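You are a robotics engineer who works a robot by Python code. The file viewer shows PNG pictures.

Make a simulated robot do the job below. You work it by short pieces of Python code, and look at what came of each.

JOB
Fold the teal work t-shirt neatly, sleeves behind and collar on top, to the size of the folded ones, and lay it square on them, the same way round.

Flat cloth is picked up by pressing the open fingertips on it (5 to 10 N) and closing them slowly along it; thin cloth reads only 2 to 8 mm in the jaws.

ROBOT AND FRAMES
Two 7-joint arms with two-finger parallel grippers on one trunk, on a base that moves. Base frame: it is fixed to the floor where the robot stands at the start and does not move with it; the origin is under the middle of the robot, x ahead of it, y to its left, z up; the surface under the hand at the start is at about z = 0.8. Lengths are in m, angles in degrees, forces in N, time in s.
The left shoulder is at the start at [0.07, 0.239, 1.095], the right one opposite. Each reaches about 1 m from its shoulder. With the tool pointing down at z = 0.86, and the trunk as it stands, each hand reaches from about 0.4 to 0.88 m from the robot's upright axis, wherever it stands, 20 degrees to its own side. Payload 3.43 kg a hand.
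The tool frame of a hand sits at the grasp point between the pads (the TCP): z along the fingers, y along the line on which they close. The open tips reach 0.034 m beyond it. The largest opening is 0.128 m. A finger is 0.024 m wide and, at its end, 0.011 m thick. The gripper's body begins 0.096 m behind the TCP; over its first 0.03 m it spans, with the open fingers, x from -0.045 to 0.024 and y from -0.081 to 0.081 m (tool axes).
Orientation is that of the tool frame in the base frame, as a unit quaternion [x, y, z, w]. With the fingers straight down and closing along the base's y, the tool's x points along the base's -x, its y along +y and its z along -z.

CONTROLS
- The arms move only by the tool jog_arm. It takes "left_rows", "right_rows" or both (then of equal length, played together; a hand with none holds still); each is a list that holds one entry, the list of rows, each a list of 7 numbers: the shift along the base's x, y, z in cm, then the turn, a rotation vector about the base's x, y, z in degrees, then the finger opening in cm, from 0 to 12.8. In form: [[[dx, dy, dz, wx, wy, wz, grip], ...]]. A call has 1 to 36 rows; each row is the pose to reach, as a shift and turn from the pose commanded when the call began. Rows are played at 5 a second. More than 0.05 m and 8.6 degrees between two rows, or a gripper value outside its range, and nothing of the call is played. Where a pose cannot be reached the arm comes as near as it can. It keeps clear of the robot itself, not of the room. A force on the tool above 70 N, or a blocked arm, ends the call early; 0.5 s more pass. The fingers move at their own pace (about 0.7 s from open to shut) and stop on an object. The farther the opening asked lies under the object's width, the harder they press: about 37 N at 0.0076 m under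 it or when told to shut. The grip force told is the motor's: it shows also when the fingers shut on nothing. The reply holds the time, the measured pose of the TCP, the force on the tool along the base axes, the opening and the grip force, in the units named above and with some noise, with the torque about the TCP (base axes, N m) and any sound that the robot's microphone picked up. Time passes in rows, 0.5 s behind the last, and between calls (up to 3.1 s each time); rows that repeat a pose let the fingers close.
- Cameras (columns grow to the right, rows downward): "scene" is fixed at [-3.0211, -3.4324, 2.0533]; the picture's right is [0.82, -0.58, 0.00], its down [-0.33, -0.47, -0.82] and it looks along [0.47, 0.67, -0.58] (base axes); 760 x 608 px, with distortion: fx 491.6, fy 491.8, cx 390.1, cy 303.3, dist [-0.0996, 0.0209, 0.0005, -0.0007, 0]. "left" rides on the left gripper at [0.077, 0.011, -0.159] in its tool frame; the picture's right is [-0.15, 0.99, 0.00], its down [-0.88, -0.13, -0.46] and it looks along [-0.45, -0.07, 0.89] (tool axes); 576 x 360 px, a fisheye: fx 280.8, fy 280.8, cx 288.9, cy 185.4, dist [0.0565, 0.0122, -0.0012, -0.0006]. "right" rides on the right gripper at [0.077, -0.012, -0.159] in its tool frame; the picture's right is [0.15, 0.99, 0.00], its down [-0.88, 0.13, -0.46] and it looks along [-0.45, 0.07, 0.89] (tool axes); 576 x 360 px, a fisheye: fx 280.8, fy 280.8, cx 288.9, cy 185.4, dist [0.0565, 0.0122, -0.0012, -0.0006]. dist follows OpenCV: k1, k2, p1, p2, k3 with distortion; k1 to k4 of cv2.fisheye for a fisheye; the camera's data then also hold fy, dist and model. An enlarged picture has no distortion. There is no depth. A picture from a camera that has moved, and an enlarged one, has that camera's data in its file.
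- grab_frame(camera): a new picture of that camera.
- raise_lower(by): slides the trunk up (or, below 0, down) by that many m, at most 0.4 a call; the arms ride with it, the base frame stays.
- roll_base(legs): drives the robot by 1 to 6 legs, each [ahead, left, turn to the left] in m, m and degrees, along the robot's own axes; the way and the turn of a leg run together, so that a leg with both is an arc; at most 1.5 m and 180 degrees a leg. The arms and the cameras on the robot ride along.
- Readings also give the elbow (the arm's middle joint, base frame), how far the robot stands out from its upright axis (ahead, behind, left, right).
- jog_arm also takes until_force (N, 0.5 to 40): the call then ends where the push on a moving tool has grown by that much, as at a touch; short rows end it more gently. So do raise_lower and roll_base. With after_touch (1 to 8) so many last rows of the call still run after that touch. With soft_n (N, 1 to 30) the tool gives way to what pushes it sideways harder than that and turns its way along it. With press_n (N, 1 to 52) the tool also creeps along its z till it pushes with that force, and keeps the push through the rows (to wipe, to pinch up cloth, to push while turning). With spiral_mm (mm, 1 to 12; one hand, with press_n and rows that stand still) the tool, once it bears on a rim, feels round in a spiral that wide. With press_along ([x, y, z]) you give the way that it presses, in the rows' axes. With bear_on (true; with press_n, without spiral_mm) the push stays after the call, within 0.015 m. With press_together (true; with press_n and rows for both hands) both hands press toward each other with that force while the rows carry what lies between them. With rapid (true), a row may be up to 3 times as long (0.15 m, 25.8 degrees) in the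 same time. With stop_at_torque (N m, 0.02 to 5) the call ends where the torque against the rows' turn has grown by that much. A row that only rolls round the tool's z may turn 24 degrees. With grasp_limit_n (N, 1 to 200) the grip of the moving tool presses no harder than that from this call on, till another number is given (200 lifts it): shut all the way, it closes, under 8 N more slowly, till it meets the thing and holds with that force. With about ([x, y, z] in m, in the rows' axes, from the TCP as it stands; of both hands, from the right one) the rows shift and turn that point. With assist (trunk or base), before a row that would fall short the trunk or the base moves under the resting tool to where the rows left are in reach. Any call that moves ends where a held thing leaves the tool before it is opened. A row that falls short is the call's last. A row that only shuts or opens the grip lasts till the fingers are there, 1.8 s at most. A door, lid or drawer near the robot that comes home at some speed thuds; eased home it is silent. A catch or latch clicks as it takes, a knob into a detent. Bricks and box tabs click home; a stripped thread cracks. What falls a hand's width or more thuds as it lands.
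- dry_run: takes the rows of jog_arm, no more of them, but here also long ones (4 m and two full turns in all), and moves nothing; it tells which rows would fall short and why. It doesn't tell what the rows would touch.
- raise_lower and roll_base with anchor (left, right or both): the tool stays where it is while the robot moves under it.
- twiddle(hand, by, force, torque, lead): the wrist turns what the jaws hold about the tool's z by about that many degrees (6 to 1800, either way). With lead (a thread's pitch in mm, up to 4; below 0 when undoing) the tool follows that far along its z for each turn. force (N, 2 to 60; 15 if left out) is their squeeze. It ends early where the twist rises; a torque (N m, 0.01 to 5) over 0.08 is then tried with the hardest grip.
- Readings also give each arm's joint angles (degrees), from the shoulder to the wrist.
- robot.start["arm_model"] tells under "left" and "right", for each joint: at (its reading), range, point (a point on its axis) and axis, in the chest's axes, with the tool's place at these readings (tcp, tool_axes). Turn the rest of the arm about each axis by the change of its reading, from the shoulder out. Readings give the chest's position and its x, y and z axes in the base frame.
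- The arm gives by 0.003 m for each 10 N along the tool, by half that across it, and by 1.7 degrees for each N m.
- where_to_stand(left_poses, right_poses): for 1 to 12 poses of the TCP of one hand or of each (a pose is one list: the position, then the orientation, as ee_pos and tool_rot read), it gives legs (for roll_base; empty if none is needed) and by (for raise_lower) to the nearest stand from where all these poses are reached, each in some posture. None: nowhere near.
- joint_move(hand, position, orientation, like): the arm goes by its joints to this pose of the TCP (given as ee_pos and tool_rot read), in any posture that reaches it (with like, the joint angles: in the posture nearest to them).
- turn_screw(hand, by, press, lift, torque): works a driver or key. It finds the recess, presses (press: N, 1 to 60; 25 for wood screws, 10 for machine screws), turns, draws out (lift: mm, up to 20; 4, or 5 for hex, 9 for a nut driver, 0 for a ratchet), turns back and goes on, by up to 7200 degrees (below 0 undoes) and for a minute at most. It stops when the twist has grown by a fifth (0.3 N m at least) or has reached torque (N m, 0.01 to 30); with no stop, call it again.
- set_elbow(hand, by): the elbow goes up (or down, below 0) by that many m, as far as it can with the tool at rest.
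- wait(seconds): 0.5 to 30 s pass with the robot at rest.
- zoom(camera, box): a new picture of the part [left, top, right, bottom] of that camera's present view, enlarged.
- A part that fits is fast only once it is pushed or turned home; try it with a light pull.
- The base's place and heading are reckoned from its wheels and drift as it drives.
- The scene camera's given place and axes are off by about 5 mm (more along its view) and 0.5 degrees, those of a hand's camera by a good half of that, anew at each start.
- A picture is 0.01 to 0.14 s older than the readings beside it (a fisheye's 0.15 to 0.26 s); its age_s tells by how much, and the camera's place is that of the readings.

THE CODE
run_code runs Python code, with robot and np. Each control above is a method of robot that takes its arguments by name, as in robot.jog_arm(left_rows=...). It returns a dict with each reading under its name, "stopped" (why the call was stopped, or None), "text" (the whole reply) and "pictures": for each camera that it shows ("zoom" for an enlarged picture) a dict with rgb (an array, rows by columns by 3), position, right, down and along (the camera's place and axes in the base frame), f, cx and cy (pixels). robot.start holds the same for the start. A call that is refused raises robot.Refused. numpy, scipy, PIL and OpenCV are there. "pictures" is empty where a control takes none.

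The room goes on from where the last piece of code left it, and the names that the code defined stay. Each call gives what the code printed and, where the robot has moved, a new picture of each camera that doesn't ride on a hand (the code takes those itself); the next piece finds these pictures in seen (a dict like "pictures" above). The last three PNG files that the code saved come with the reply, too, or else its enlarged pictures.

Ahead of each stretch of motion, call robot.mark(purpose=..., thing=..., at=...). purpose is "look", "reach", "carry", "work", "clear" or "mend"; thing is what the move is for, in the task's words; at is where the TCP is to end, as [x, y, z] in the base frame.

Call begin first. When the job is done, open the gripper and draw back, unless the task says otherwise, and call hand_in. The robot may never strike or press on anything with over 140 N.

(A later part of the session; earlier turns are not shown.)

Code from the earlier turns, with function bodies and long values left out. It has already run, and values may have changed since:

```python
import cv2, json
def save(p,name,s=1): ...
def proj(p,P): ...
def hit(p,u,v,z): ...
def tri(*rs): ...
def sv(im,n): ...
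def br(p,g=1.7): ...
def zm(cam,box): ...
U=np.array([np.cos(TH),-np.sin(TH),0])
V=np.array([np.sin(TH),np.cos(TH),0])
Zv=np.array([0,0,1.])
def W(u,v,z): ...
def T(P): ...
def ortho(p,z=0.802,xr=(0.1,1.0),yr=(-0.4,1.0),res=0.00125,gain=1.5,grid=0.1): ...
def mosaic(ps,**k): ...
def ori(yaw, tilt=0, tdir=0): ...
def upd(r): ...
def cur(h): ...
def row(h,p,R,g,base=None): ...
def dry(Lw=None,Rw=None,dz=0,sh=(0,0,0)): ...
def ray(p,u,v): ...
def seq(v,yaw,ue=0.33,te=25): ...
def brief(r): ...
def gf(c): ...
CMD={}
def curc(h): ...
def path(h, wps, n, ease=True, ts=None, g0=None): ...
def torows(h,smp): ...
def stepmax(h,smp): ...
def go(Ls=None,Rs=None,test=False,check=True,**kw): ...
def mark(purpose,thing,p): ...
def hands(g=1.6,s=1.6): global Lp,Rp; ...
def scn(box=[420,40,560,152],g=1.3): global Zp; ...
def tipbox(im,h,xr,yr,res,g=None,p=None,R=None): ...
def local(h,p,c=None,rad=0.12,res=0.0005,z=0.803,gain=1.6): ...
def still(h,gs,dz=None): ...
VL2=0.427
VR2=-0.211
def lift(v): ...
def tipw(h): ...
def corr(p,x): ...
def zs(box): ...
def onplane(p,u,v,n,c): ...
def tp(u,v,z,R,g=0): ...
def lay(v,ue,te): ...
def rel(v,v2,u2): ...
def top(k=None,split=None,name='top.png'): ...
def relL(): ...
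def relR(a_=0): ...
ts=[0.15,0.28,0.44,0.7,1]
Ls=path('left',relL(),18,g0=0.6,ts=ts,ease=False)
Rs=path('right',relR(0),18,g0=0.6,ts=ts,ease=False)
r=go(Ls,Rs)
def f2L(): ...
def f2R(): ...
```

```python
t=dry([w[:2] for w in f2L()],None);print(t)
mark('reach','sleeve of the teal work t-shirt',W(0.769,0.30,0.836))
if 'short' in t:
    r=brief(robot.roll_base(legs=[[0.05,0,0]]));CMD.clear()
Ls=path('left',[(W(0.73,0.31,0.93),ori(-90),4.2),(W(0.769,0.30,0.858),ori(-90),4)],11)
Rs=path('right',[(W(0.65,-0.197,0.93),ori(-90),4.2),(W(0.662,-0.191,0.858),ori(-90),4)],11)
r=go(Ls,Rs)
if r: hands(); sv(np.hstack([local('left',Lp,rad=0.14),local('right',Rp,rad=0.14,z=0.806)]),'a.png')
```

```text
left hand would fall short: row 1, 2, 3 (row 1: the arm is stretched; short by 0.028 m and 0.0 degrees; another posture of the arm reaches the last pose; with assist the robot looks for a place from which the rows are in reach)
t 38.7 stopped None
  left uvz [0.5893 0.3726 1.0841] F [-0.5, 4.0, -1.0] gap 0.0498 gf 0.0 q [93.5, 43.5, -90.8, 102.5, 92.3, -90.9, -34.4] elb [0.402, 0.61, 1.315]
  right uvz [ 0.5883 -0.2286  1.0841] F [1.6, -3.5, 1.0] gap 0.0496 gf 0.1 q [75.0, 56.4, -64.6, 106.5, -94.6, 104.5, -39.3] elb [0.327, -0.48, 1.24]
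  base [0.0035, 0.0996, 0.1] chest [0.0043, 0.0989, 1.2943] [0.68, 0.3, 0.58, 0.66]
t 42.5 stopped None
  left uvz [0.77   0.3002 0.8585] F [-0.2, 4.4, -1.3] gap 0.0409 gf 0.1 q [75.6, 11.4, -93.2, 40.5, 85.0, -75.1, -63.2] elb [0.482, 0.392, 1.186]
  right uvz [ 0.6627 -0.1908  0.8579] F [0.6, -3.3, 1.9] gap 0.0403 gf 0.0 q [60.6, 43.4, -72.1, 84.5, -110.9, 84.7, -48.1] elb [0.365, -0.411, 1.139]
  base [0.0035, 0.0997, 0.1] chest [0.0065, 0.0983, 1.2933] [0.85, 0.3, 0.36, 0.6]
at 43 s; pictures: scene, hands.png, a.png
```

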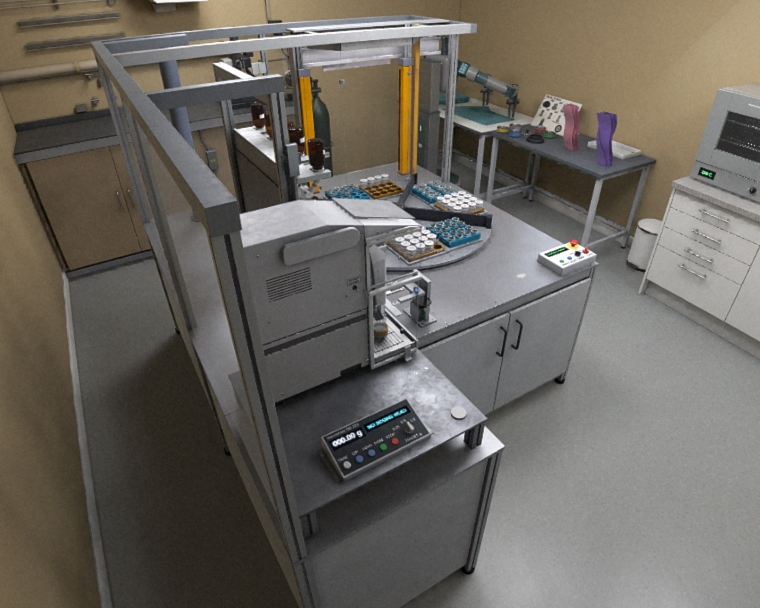

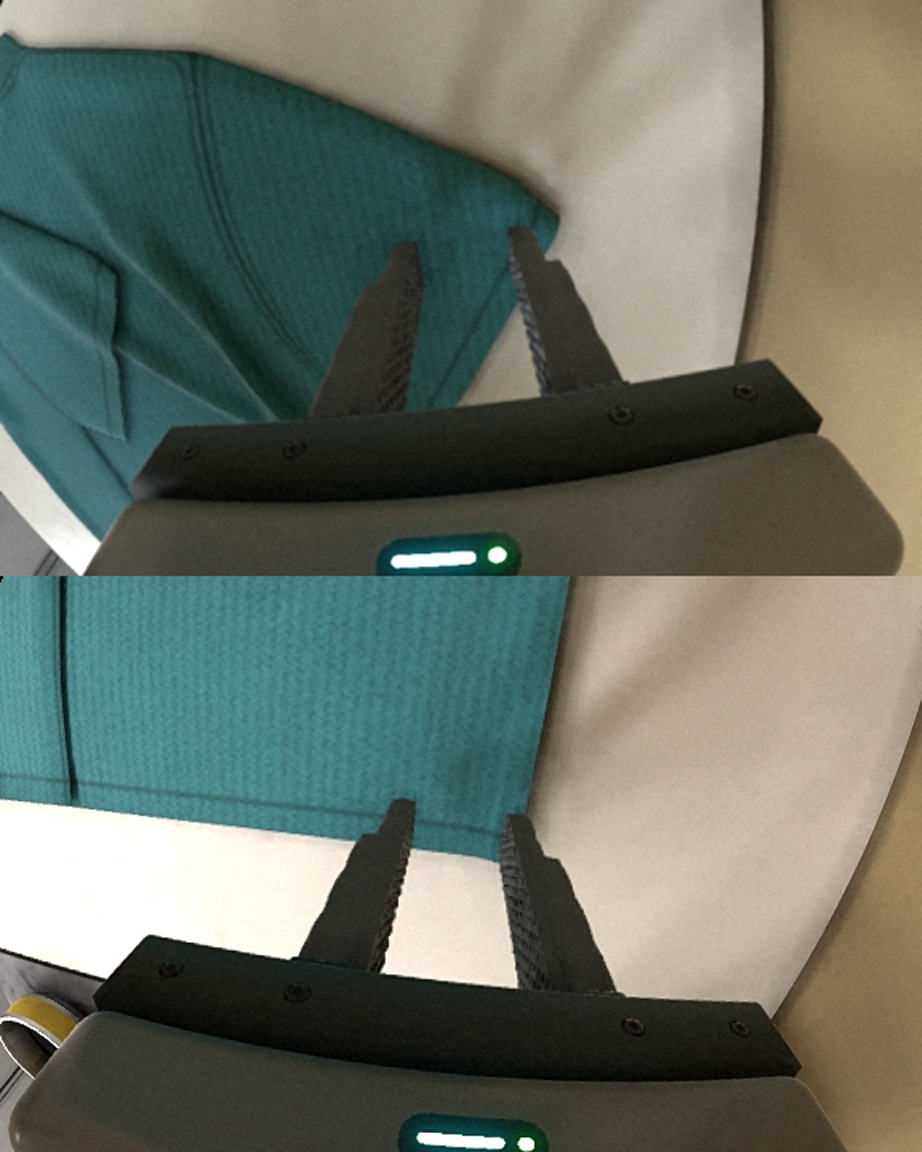

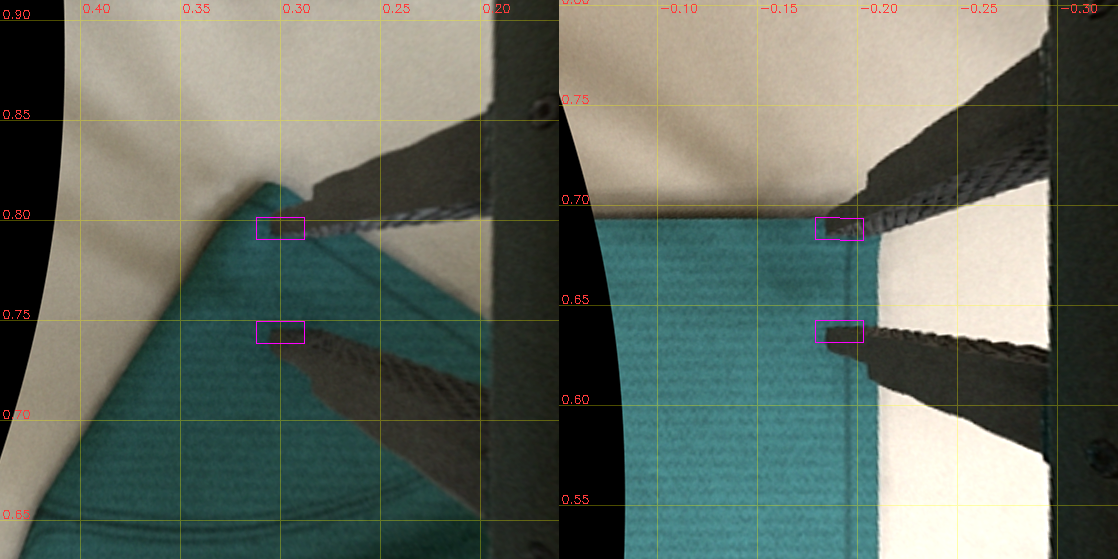

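```python
def pinch(h,g0,dz,shift,nd=4,ns=3,nc=10):
    p,R=curc(h); out=[]
    for i in range(nd): out.append((p+Zv*dz*np.sin((i+1)/nd*np.pi/2),R,g0))
    for i in range(ns): out.append((p+Zv*dz,R,g0))
    for i in range(nc):
        t=(i+1)/nc; out.append((p+Zv*dz+np.array(shift)*t,R,g0*(1-t)))
    out.append(out[-1])
    return out
r=go(pinch('left',4,-0.015,-0.009*U),pinch('right',4,-0.018,-0.017*U),press_n=8.5)
hands()
sv(np.hstack([br(zm('left',[200,60,400,260]),2),br(zm('right',[180,60,380,260]))]),'a.png')
```

```text
t 46.5 stopped None
  left uvz [0.7619 0.2995 0.836 ] F [1.3, 3.4, 8.3] gap 0.0034 gf 11.4 q [73.4, 11.6, -92.5, 41.1, 83.3, -73.4, -62.5] elb [0.478, 0.394, 1.171]
  right uvz [ 0.6459 -0.1899  0.8368] F [3.5, -2.8, 9.1] gap 0.0025 gf 12.7 q [58.2, 44.2, -72.8, 86.3, -112.3, 82.7, -46.7] elb [0.356, -0.416, 1.129]
  base [0.0035, 0.0997, 0.1] chest [0.0046, 0.0983, 1.2935] [0.84, 0.3, 0.37, 0.6]
at 46 s; pictures: scene, hands.png, a.png
```

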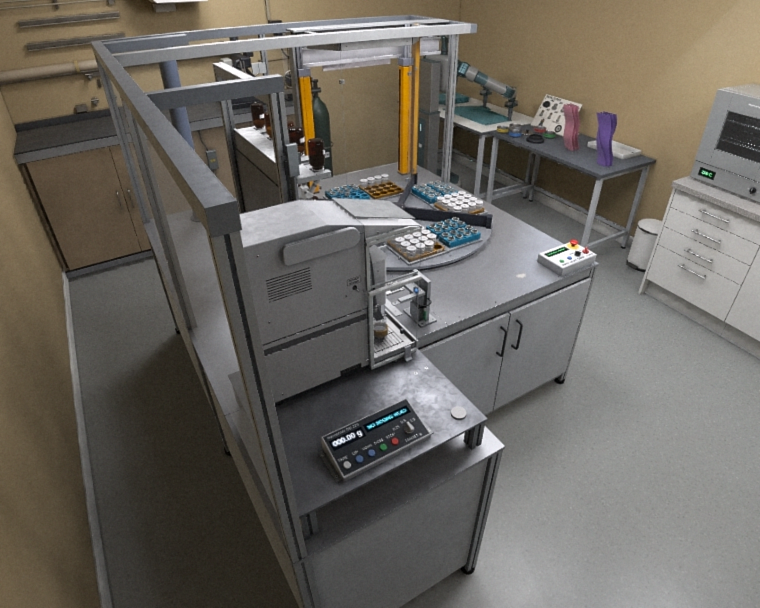

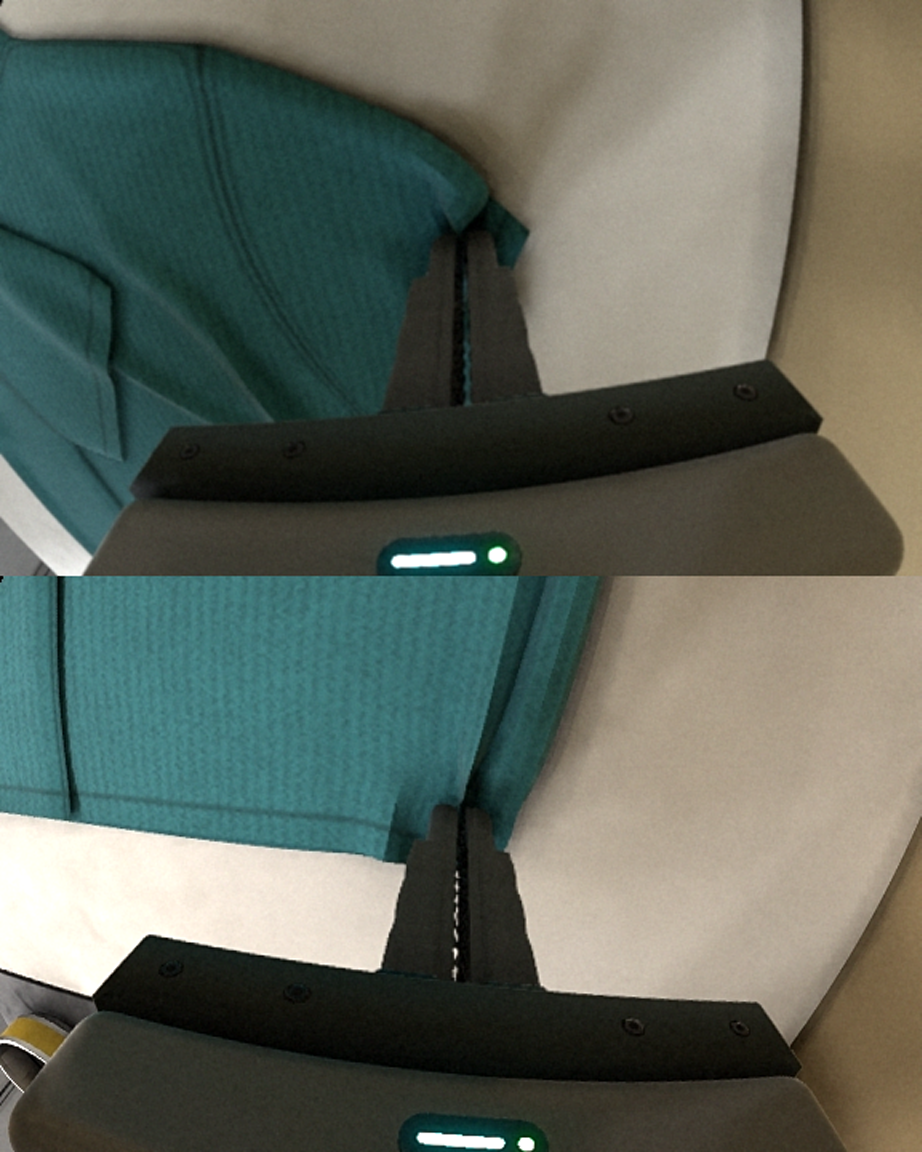

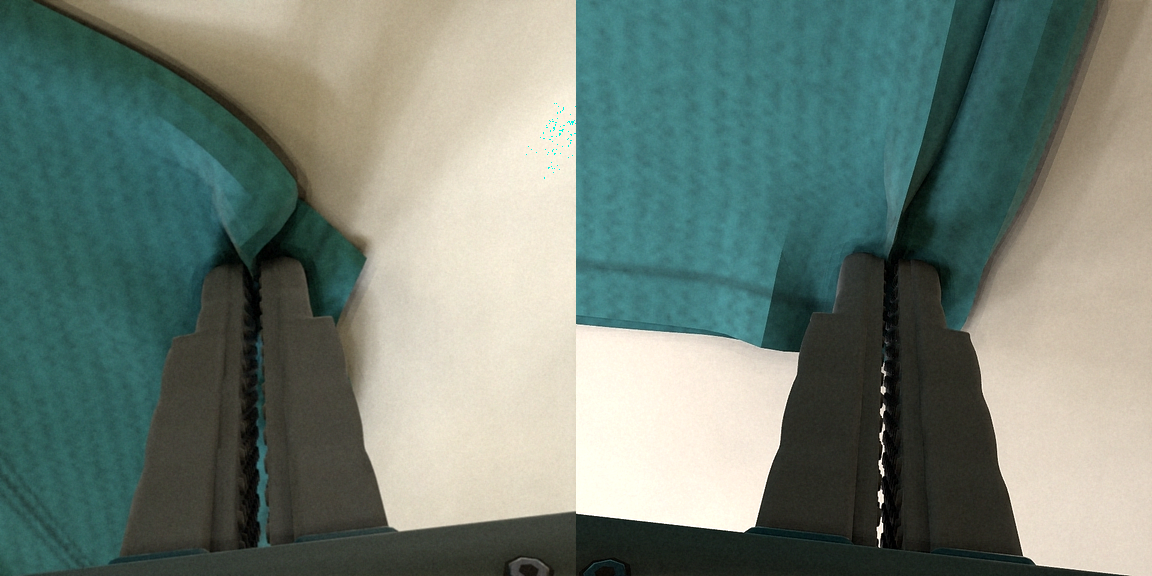

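```python
def br(p,g=1.7): return np.clip(p['rgb'].astype(float)*g,0,255).astype(np.uint8)
Ls=path('left',[tp(0.758,0.30,0.815,ori(-90)),tp(0.715,0.30,0.895,ori(-90,3)),tp(0.60,0.30,0.965,ori(-90,12))],13,g0=0,ts=[0.12,0.5,1])
Rs=path('right',[tp(0.644,-0.19,0.811,ori(-90)),tp(0.628,-0.191,0.845,ori(-90,3)),tp(0.588,-0.192,0.872,ori(-90,12))],13,g0=0,ts=[0.12,0.5,1])
mark('work','sleeve of the teal work t-shirt',W(0.41,0.30,0.85))
r=go(Ls,Rs)
hands();scn([450,80,530,144])
```

```text
t 50.2 stopped None
  left uvz [0.5912 0.3006 0.9929] F [-0.2, 3.9, -0.9] gap 0.0034 gf 10.4 q [84.1, 38.4, -92.8, 110.5, 72.4, -81.7, -19.5] elb [0.424, 0.58, 1.2559]
  right uvz [ 0.5802 -0.1925  0.9018] F [1.7, -2.4, 1.4] gap 0.0022 gf 12.5 q [56.2, 56.1, -70.9, 113.5, -120.6, 82.2, -31.1] elb [0.297, -0.478, 1.156]
  base [0.0035, 0.0997, 0.1] chest [0.0054, 0.0988, 1.2939] [0.65, 0.3, 0.55, 0.66]
at 51 s; pictures: scene, hands.png, scn.png
```

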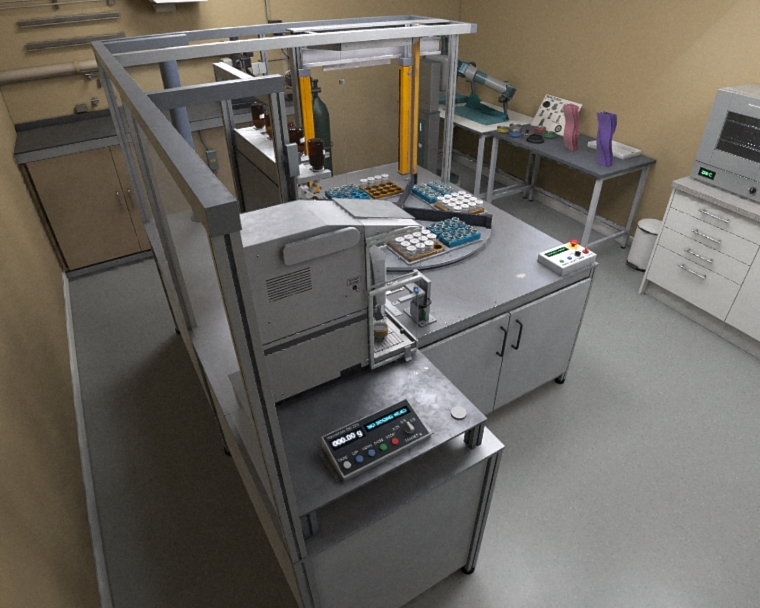

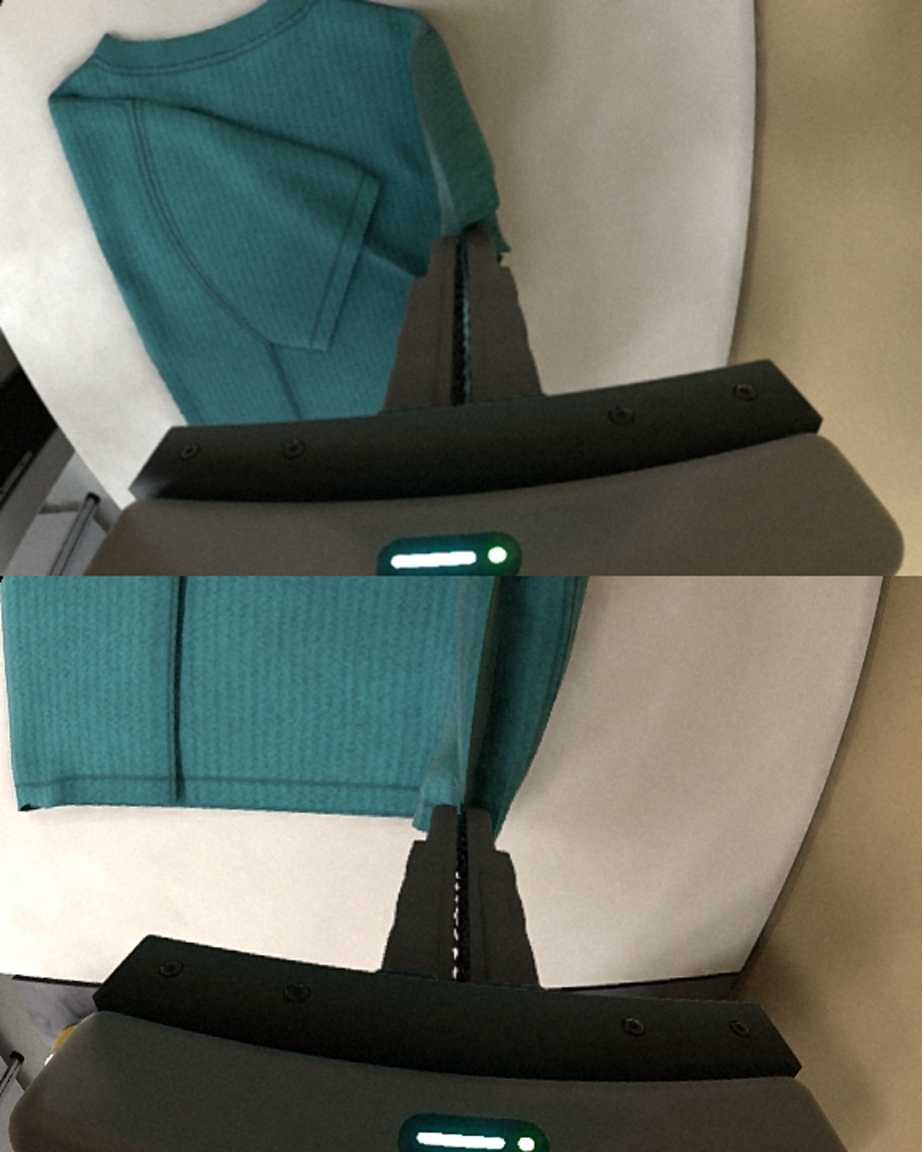

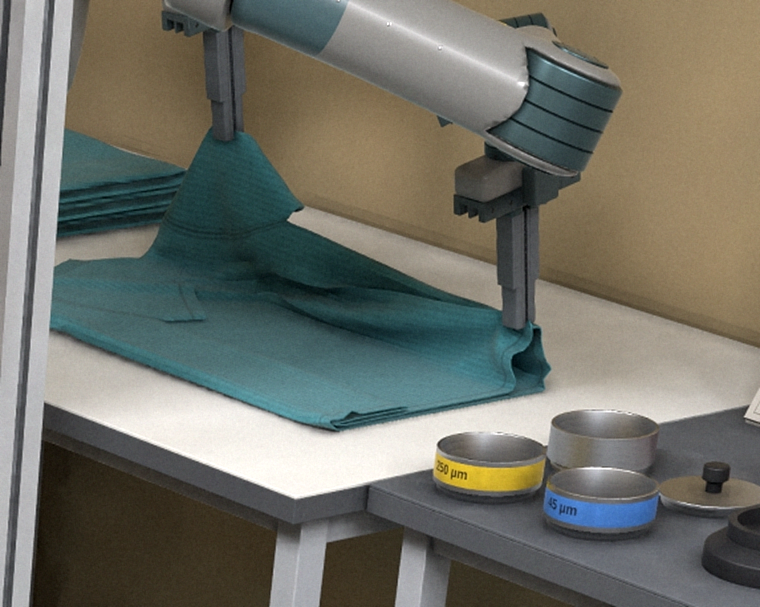

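```python
sv(br(zs([488,108,516,130]),1.8),'a.png')
sv(br(zs([464,90,504,122]),1.9),'b.png')
sv(cv2.resize(br(zm('right',[220,0,400,190]),1.7),None,fx=1.5,fy=1.5),'c.png')
```

```text
at 51 s; pictures: a.png, b.png, c.png
```

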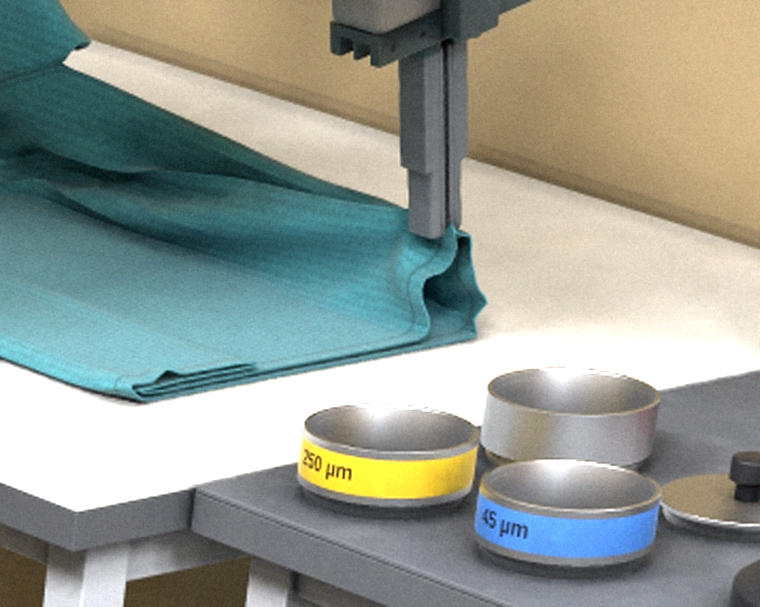

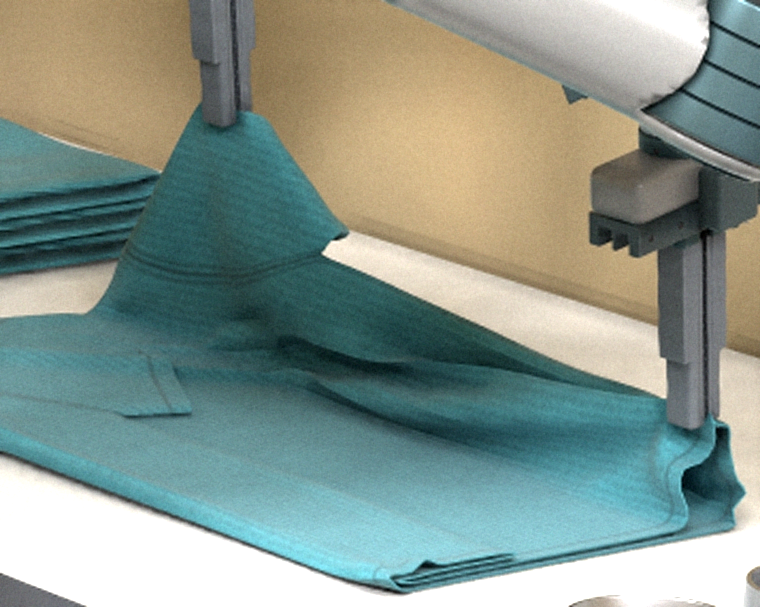

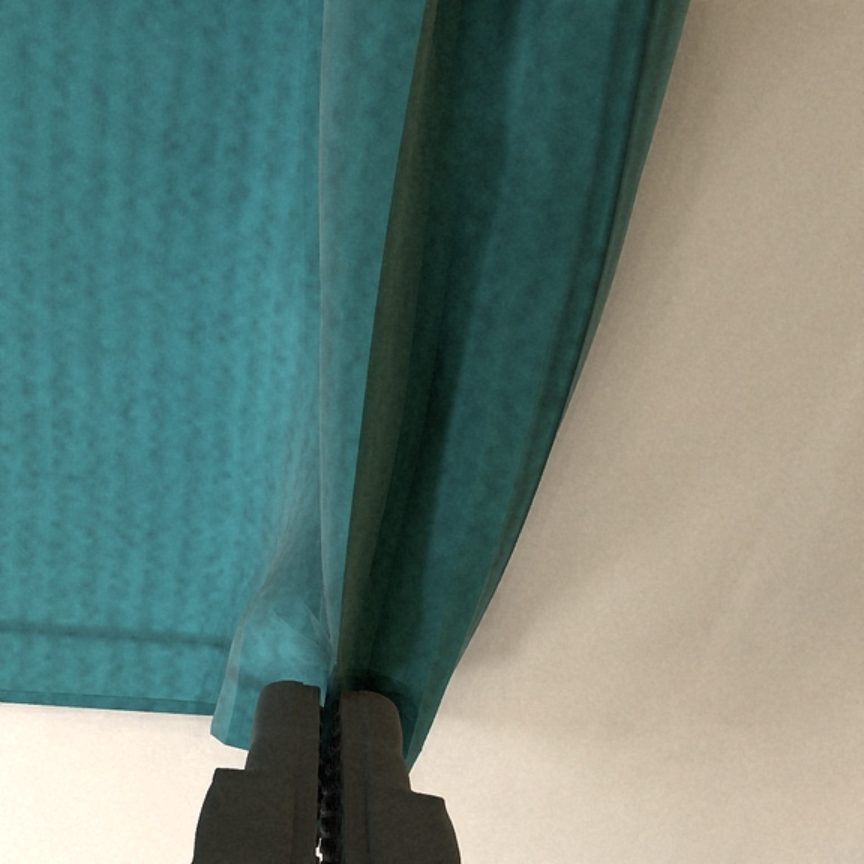

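```python
za=zs([488,108,516,130])
off=np.array([446,236])-proj(za,tipw('right'));print('offset',off)
pts=[(452,232),(457,228),(469,236),(472,275),(487,303),(476,315),(476,337),(140,401)]
Q=np.array([onplane(za,u_-off[0]*0,v_-off[1]*0,V,-0.208) for u_,v_ in pts]);print(Q.round(3));print(np.linalg.norm(np.diff(Q,axis=0),axis=1).round(3))
pts=[(452,232),(455,255),(445,272),(423,283),(423,300),(430,325),(422,342),(400,347)]
Q=np.array([onplane(za,u_,v_,V,-0.208) for u_,v_ in pts]);print(Q.round(3));print(np.linalg.norm(np.diff(Q,axis=0),axis=1).round(3))
k=dict(xr=(0.25,0.75),yr=(-0.3,0.6),res=0.001,z=0.805)
top(k)
```

```text
offset [12.66318681  1.67925927]
[[ 0.587 -0.208  0.873]
 [ 0.591 -0.208  0.875]
 [ 0.603 -0.208  0.869]
 [ 0.611 -0.208  0.844]
 [ 0.628 -0.208  0.824]
 [ 0.62  -0.208  0.817]
 [ 0.623 -0.208  0.803]
 [ 0.335 -0.208  0.802]]
[0.004 0.013 0.026 0.026 0.011 0.015 0.288]
[[ 0.587 -0.208  0.873]
 [ 0.593 -0.208  0.858]
 [ 0.586 -0.208  0.849]
 [ 0.568 -0.208  0.844]
 [ 0.57  -0.208  0.833]
 [ 0.58  -0.208  0.816]
 [ 0.575 -0.208  0.806]
 [ 0.556 -0.208  0.806]]
[0.016 0.012 0.019 0.011 0.019 0.011 0.019]
at 51 s; pictures: top.png
```

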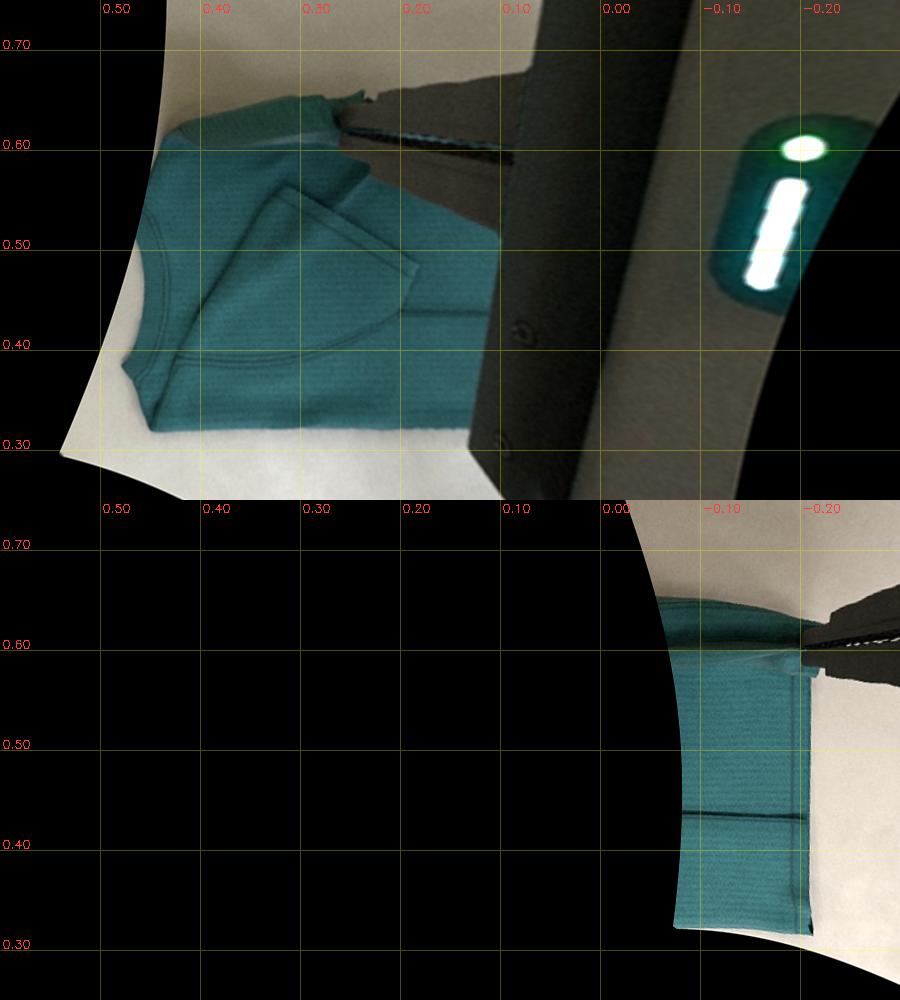

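```python
Ls=path('left',[tp(0.555,0.30,0.955,ori(-90,16)),tp(0.485,0.30,0.905,ori(-90,22)),tp(0.432,0.30,0.826,ori(-90,26))],13,g0=0,ts=[0.27,0.6,1])
Rs=path('right',[tp(0.555,-0.194,0.886,ori(-90,16)),tp(0.515,-0.195,0.868,ori(-90,22)),tp(0.493,-0.195,0.824,ori(-90,28))],13,g0=0,ts=[0.27,0.6,1])
r=go(Ls,Rs)
if r: hands();scn([450,90,520,146],1.6);top(k)
```

```text
t 53.7 stopped None
  left uvz [0.4168 0.3    0.8569] F [-0.2, 3.5, 0.3] gap 0.0031 gf 9.9 q [63.0, 43.7, -107.2, 138.1, 23.8, -86.2, 9.7] elb [0.36, 0.613, 1.135]
  right uvz [ 0.4765 -0.1957  0.8506] F [1.6, -2.5, 0.9] gap 0.0022 gf 13.5 q [38.4, 64.6, -75.1, 133.1, -155.0, 73.8, -11.8] elb [0.209, -0.513, 1.133]
  base [0.0035, 0.0997, 0.1] chest [0.0039, 0.0988, 1.2938] [0.49, 0.3, 0.59, 0.69]
at 54 s; pictures: scene, hands.png, scn.png, top.png
```

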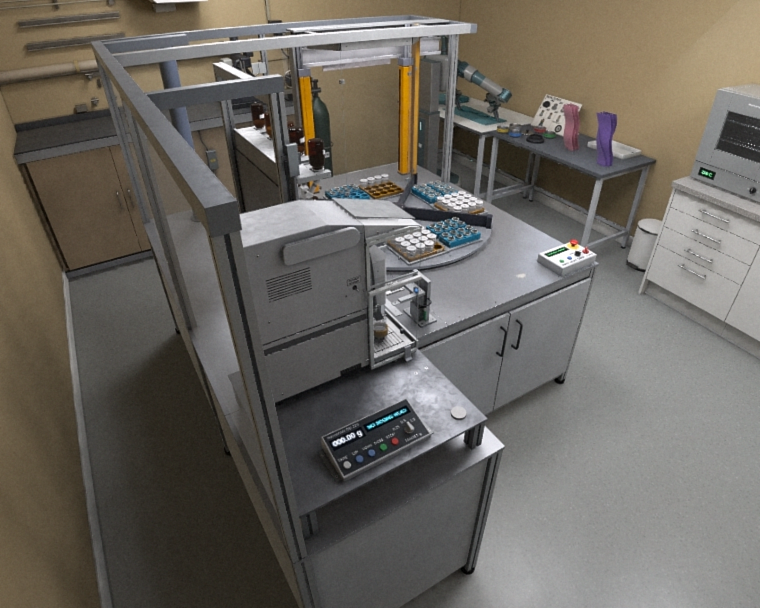

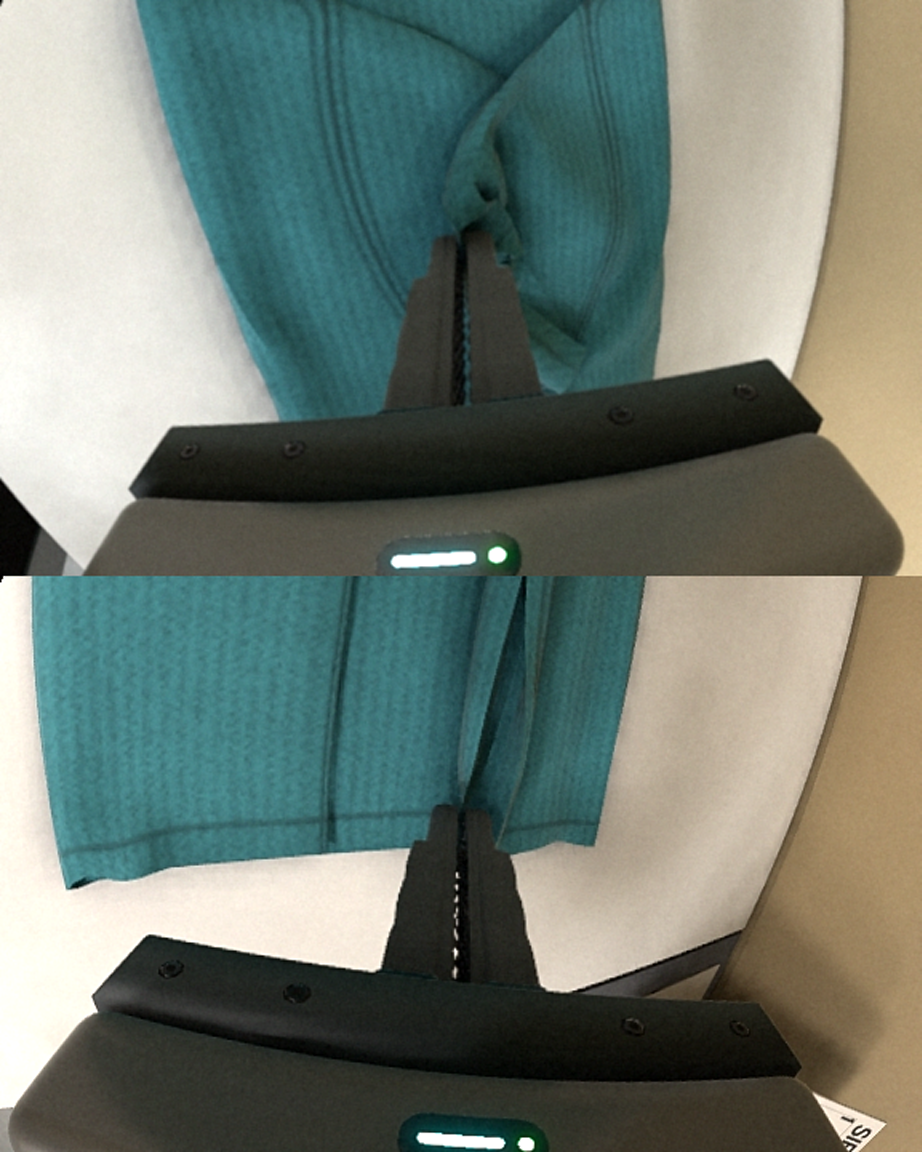

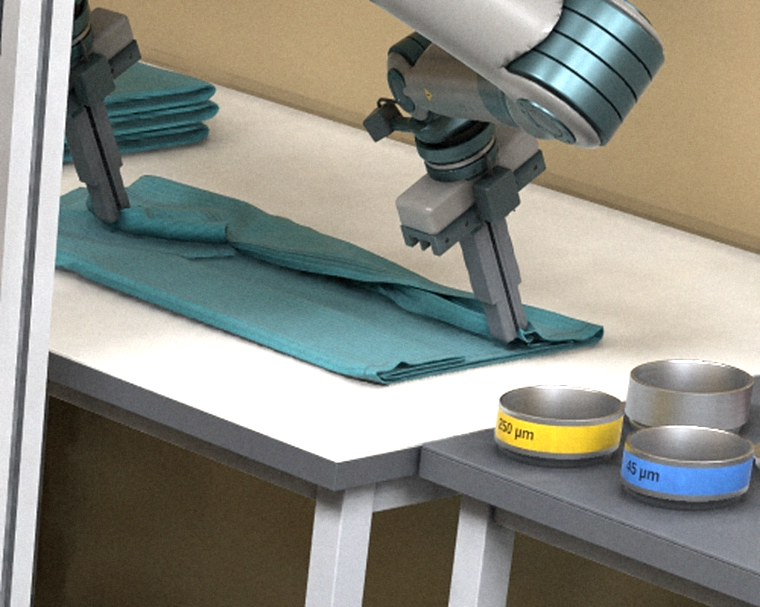

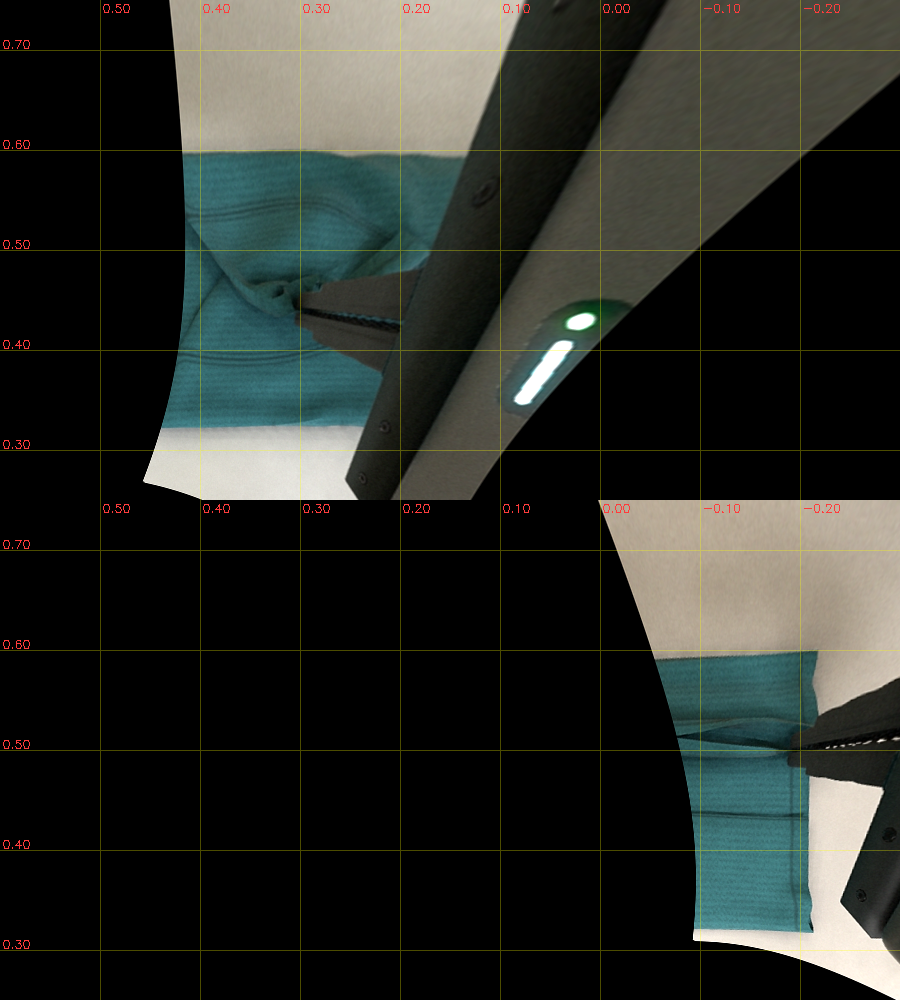

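```python
sv(br(zs([458,102,508,132]),1.8),'a.png')
sv(cv2.resize(br(zm('right',[230,0,576,150]),1.7),None,fx=1.5,fy=1.5),'b.png')
sv(cv2.resize(br(zm('left',[230,0,460,260]),1.7),None,fx=1.5,fy=1.5),'c.png')
```

```text
at 54 s; pictures: a.png, b.png, c.png
```

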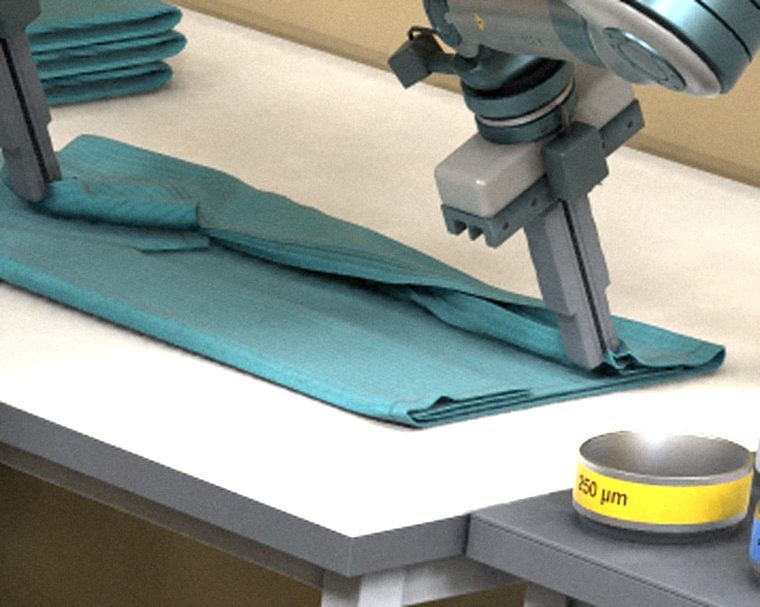

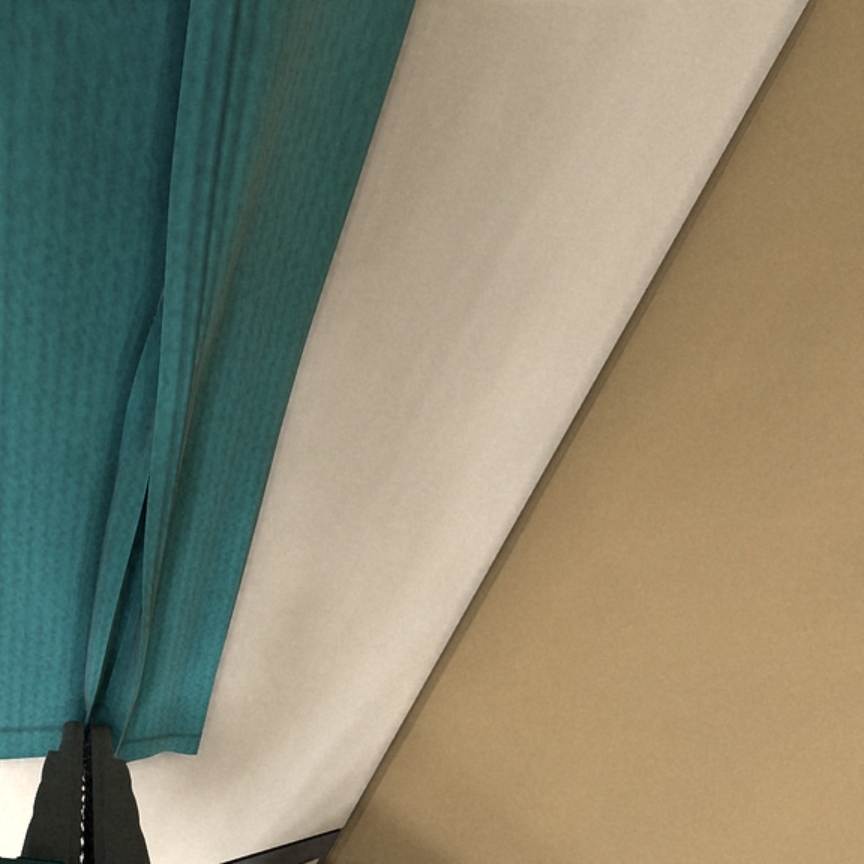

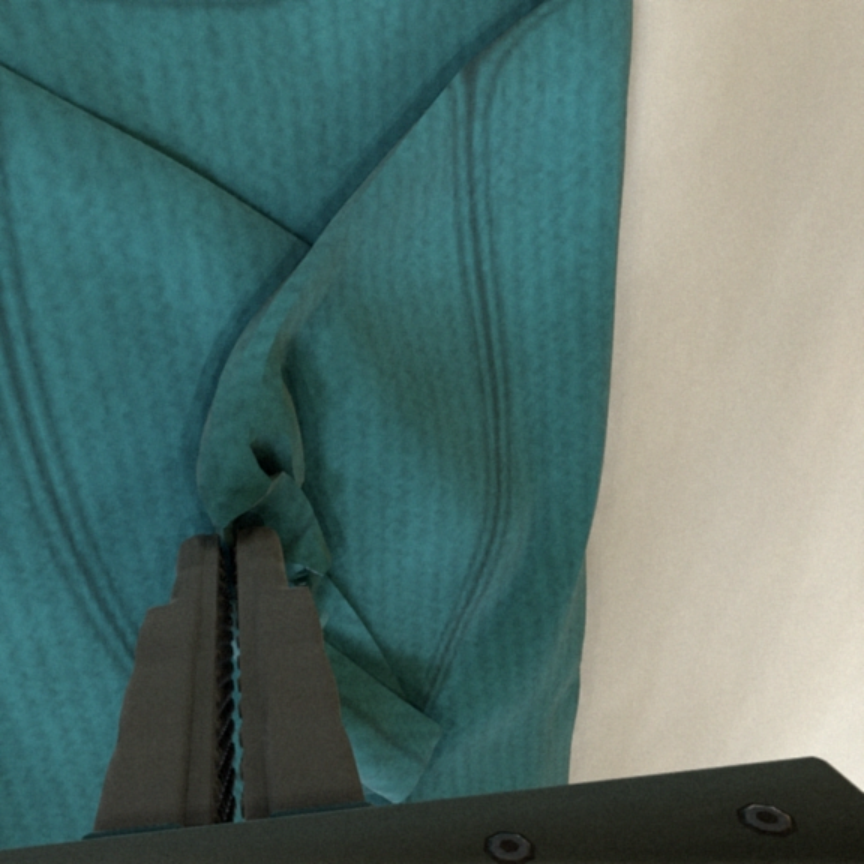

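```python
wl=[tp(0.433,0.30,0.828,ori(-90,18),3.0),tp(0.436,0.30,0.829,ori(-90,6),6.0),tp(0.40,0.30,0.828,ori(-90,0),6.0),tp(0.365,0.30,0.836,ori(-90,-4),6.0),tp(0.375,0.29,0.90,ori(-90,-4),6),tp(0.46,0.24,1.02,ori(-80,0),5)]
wr=[tp(0.492,-0.195,0.825,ori(-90,20),2.0),tp(0.490,-0.196,0.827,ori(-90,8),4.0),tp(0.475,-0.20,0.83,ori(-90,2),4.0),tp(0.462,-0.205,0.85,ori(-90,0),4.5),tp(0.48,-0.21,0.91,ori(-85,0),5),tp(0.55,-0.22,1.02,ori(-70,0),5)]
ts=[0.13,0.27,0.43,0.58,0.75,1]
Ls=path('left',wl,22,g0=0.6,ts=ts,ease=False);Rs=path('right',wr,22,g0=0.6,ts=ts,ease=False)
mark('clear','sleeve of the teal work t-shirt',Ls[-1][0])
r=go(Ls,Rs)
if r: hands();scn([445,95,515,140],1.6);top(k)
```

```text
t 59.0 stopped None
  left uvz [0.46   0.2396 1.0544] F [-0.5, 3.5, -0.8] gap 0.0504 gf 0.1 q [89.0, 33.9, -89.3, 125.4, 89.2, -90.6, 8.0] elb [0.443, 0.552, 1.29]
  right uvz [ 0.5492 -0.2213  1.0504] F [1.2, -3.0, 1.5] gap 0.0493 gf 0.0 q [70.6, 59.6, -65.3, 114.7, -95.7, 100.9, -54.2] elb [0.304, -0.494, 1.228]
  base [0.0034, 0.0997, 0.1] chest [0.0053, 0.0984, 1.2951] [0.6, 0.3, 0.52, 0.68]
at 59 s; pictures: scene, hands.png, scn.png, top.png
```

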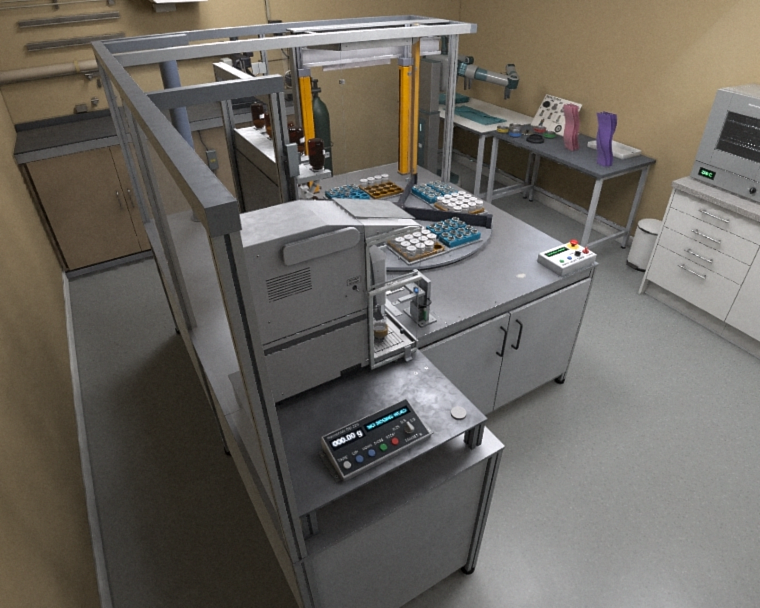

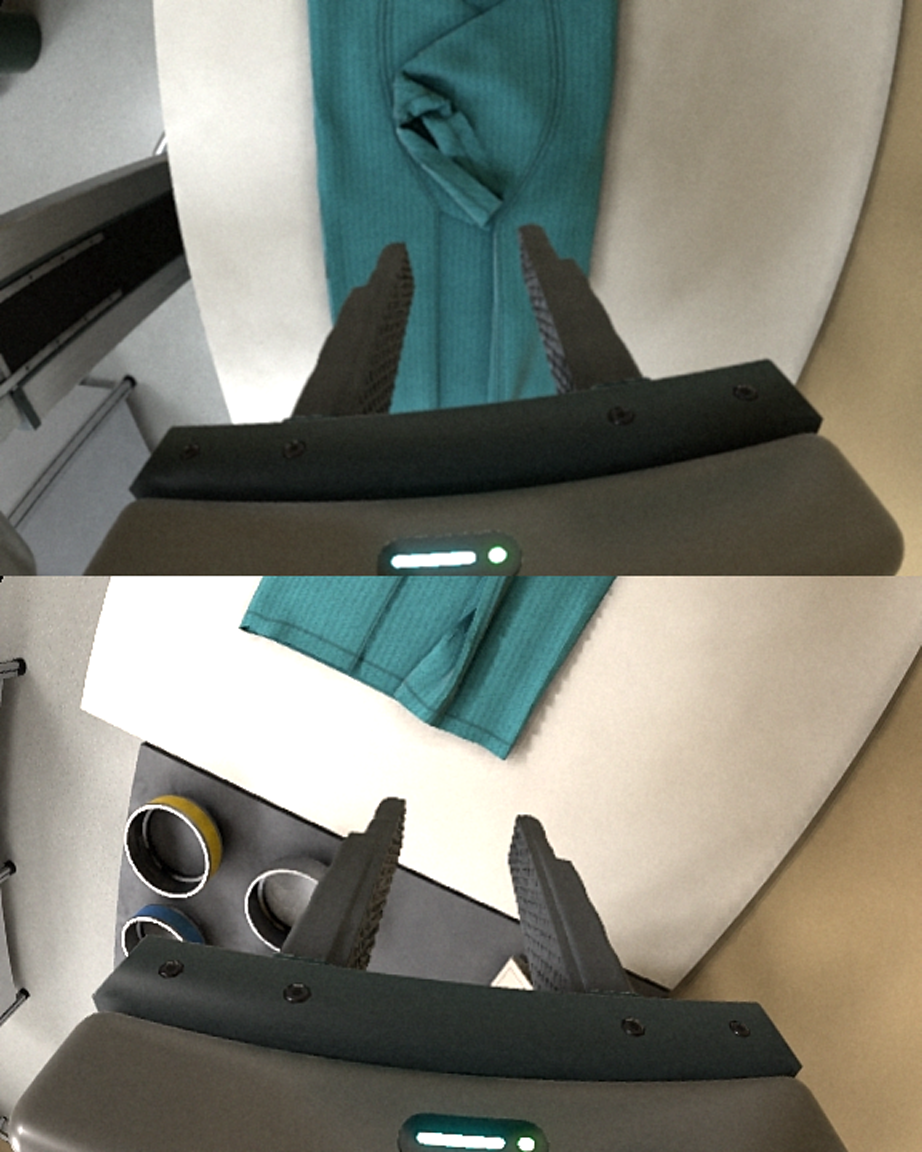

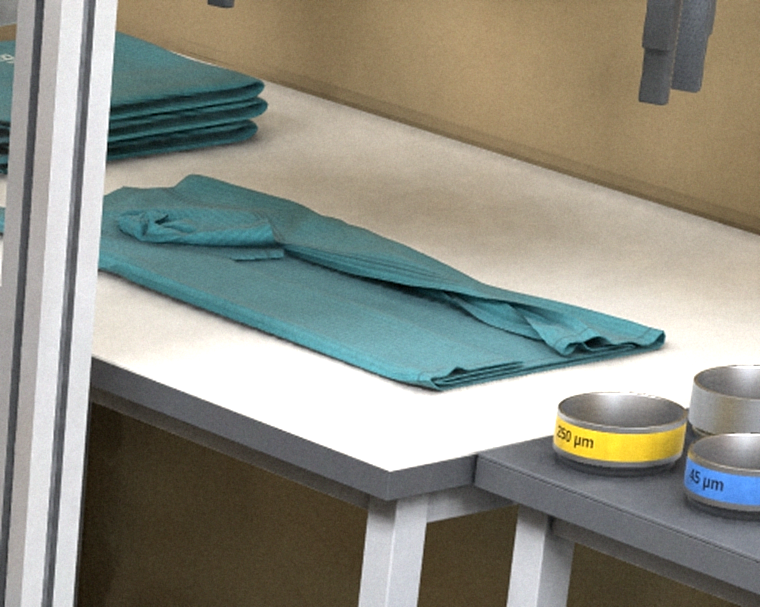

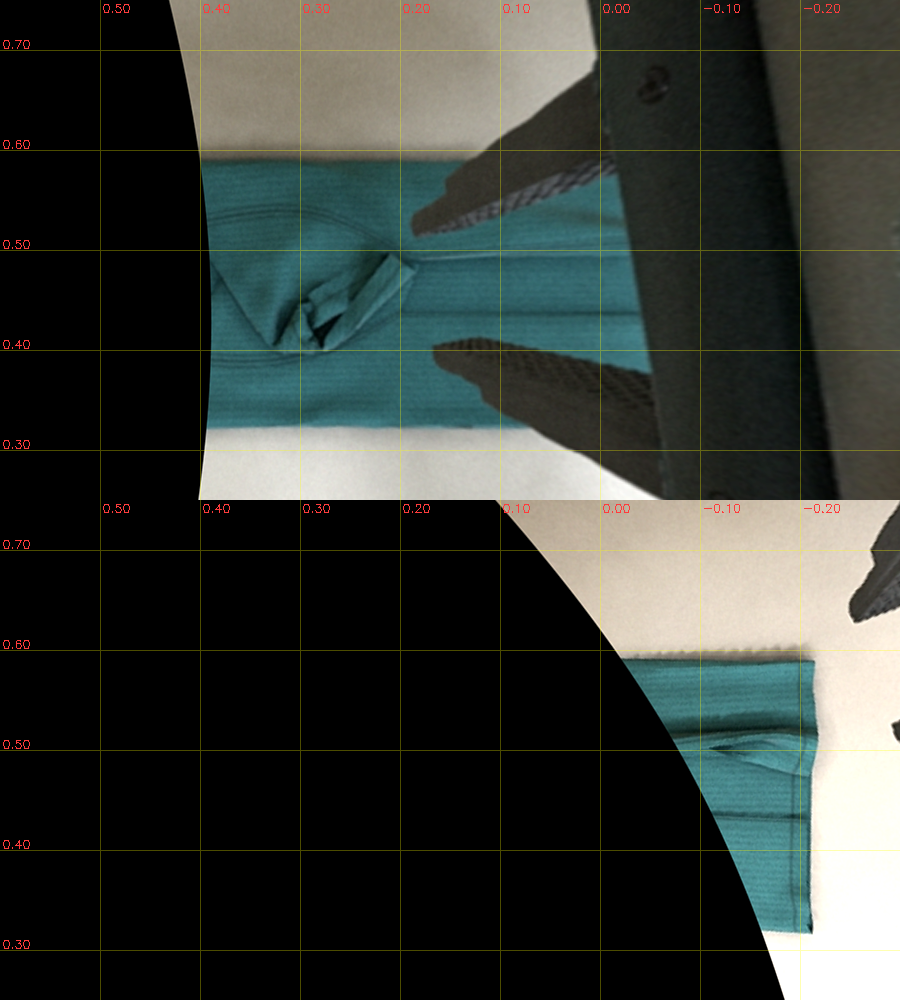

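```python
lz=zm('left',[215,10,355,150]);sv(cv2.resize(br(lz,1.9),None,fx=1.6,fy=1.6,interpolation=cv2.INTER_CUBIC),'a.png')
sz=zs([452,104,478,124]);sv(br(sz,1.9),'b.png')
sv(ortho(lz,z=0.82,xr=(0.34,0.56),yr=(0.15,0.39),res=0.00028,grid=0.02,gain=1.9),'c.png')
```

```text
at 59 s; pictures: a.png, b.png, c.png
```

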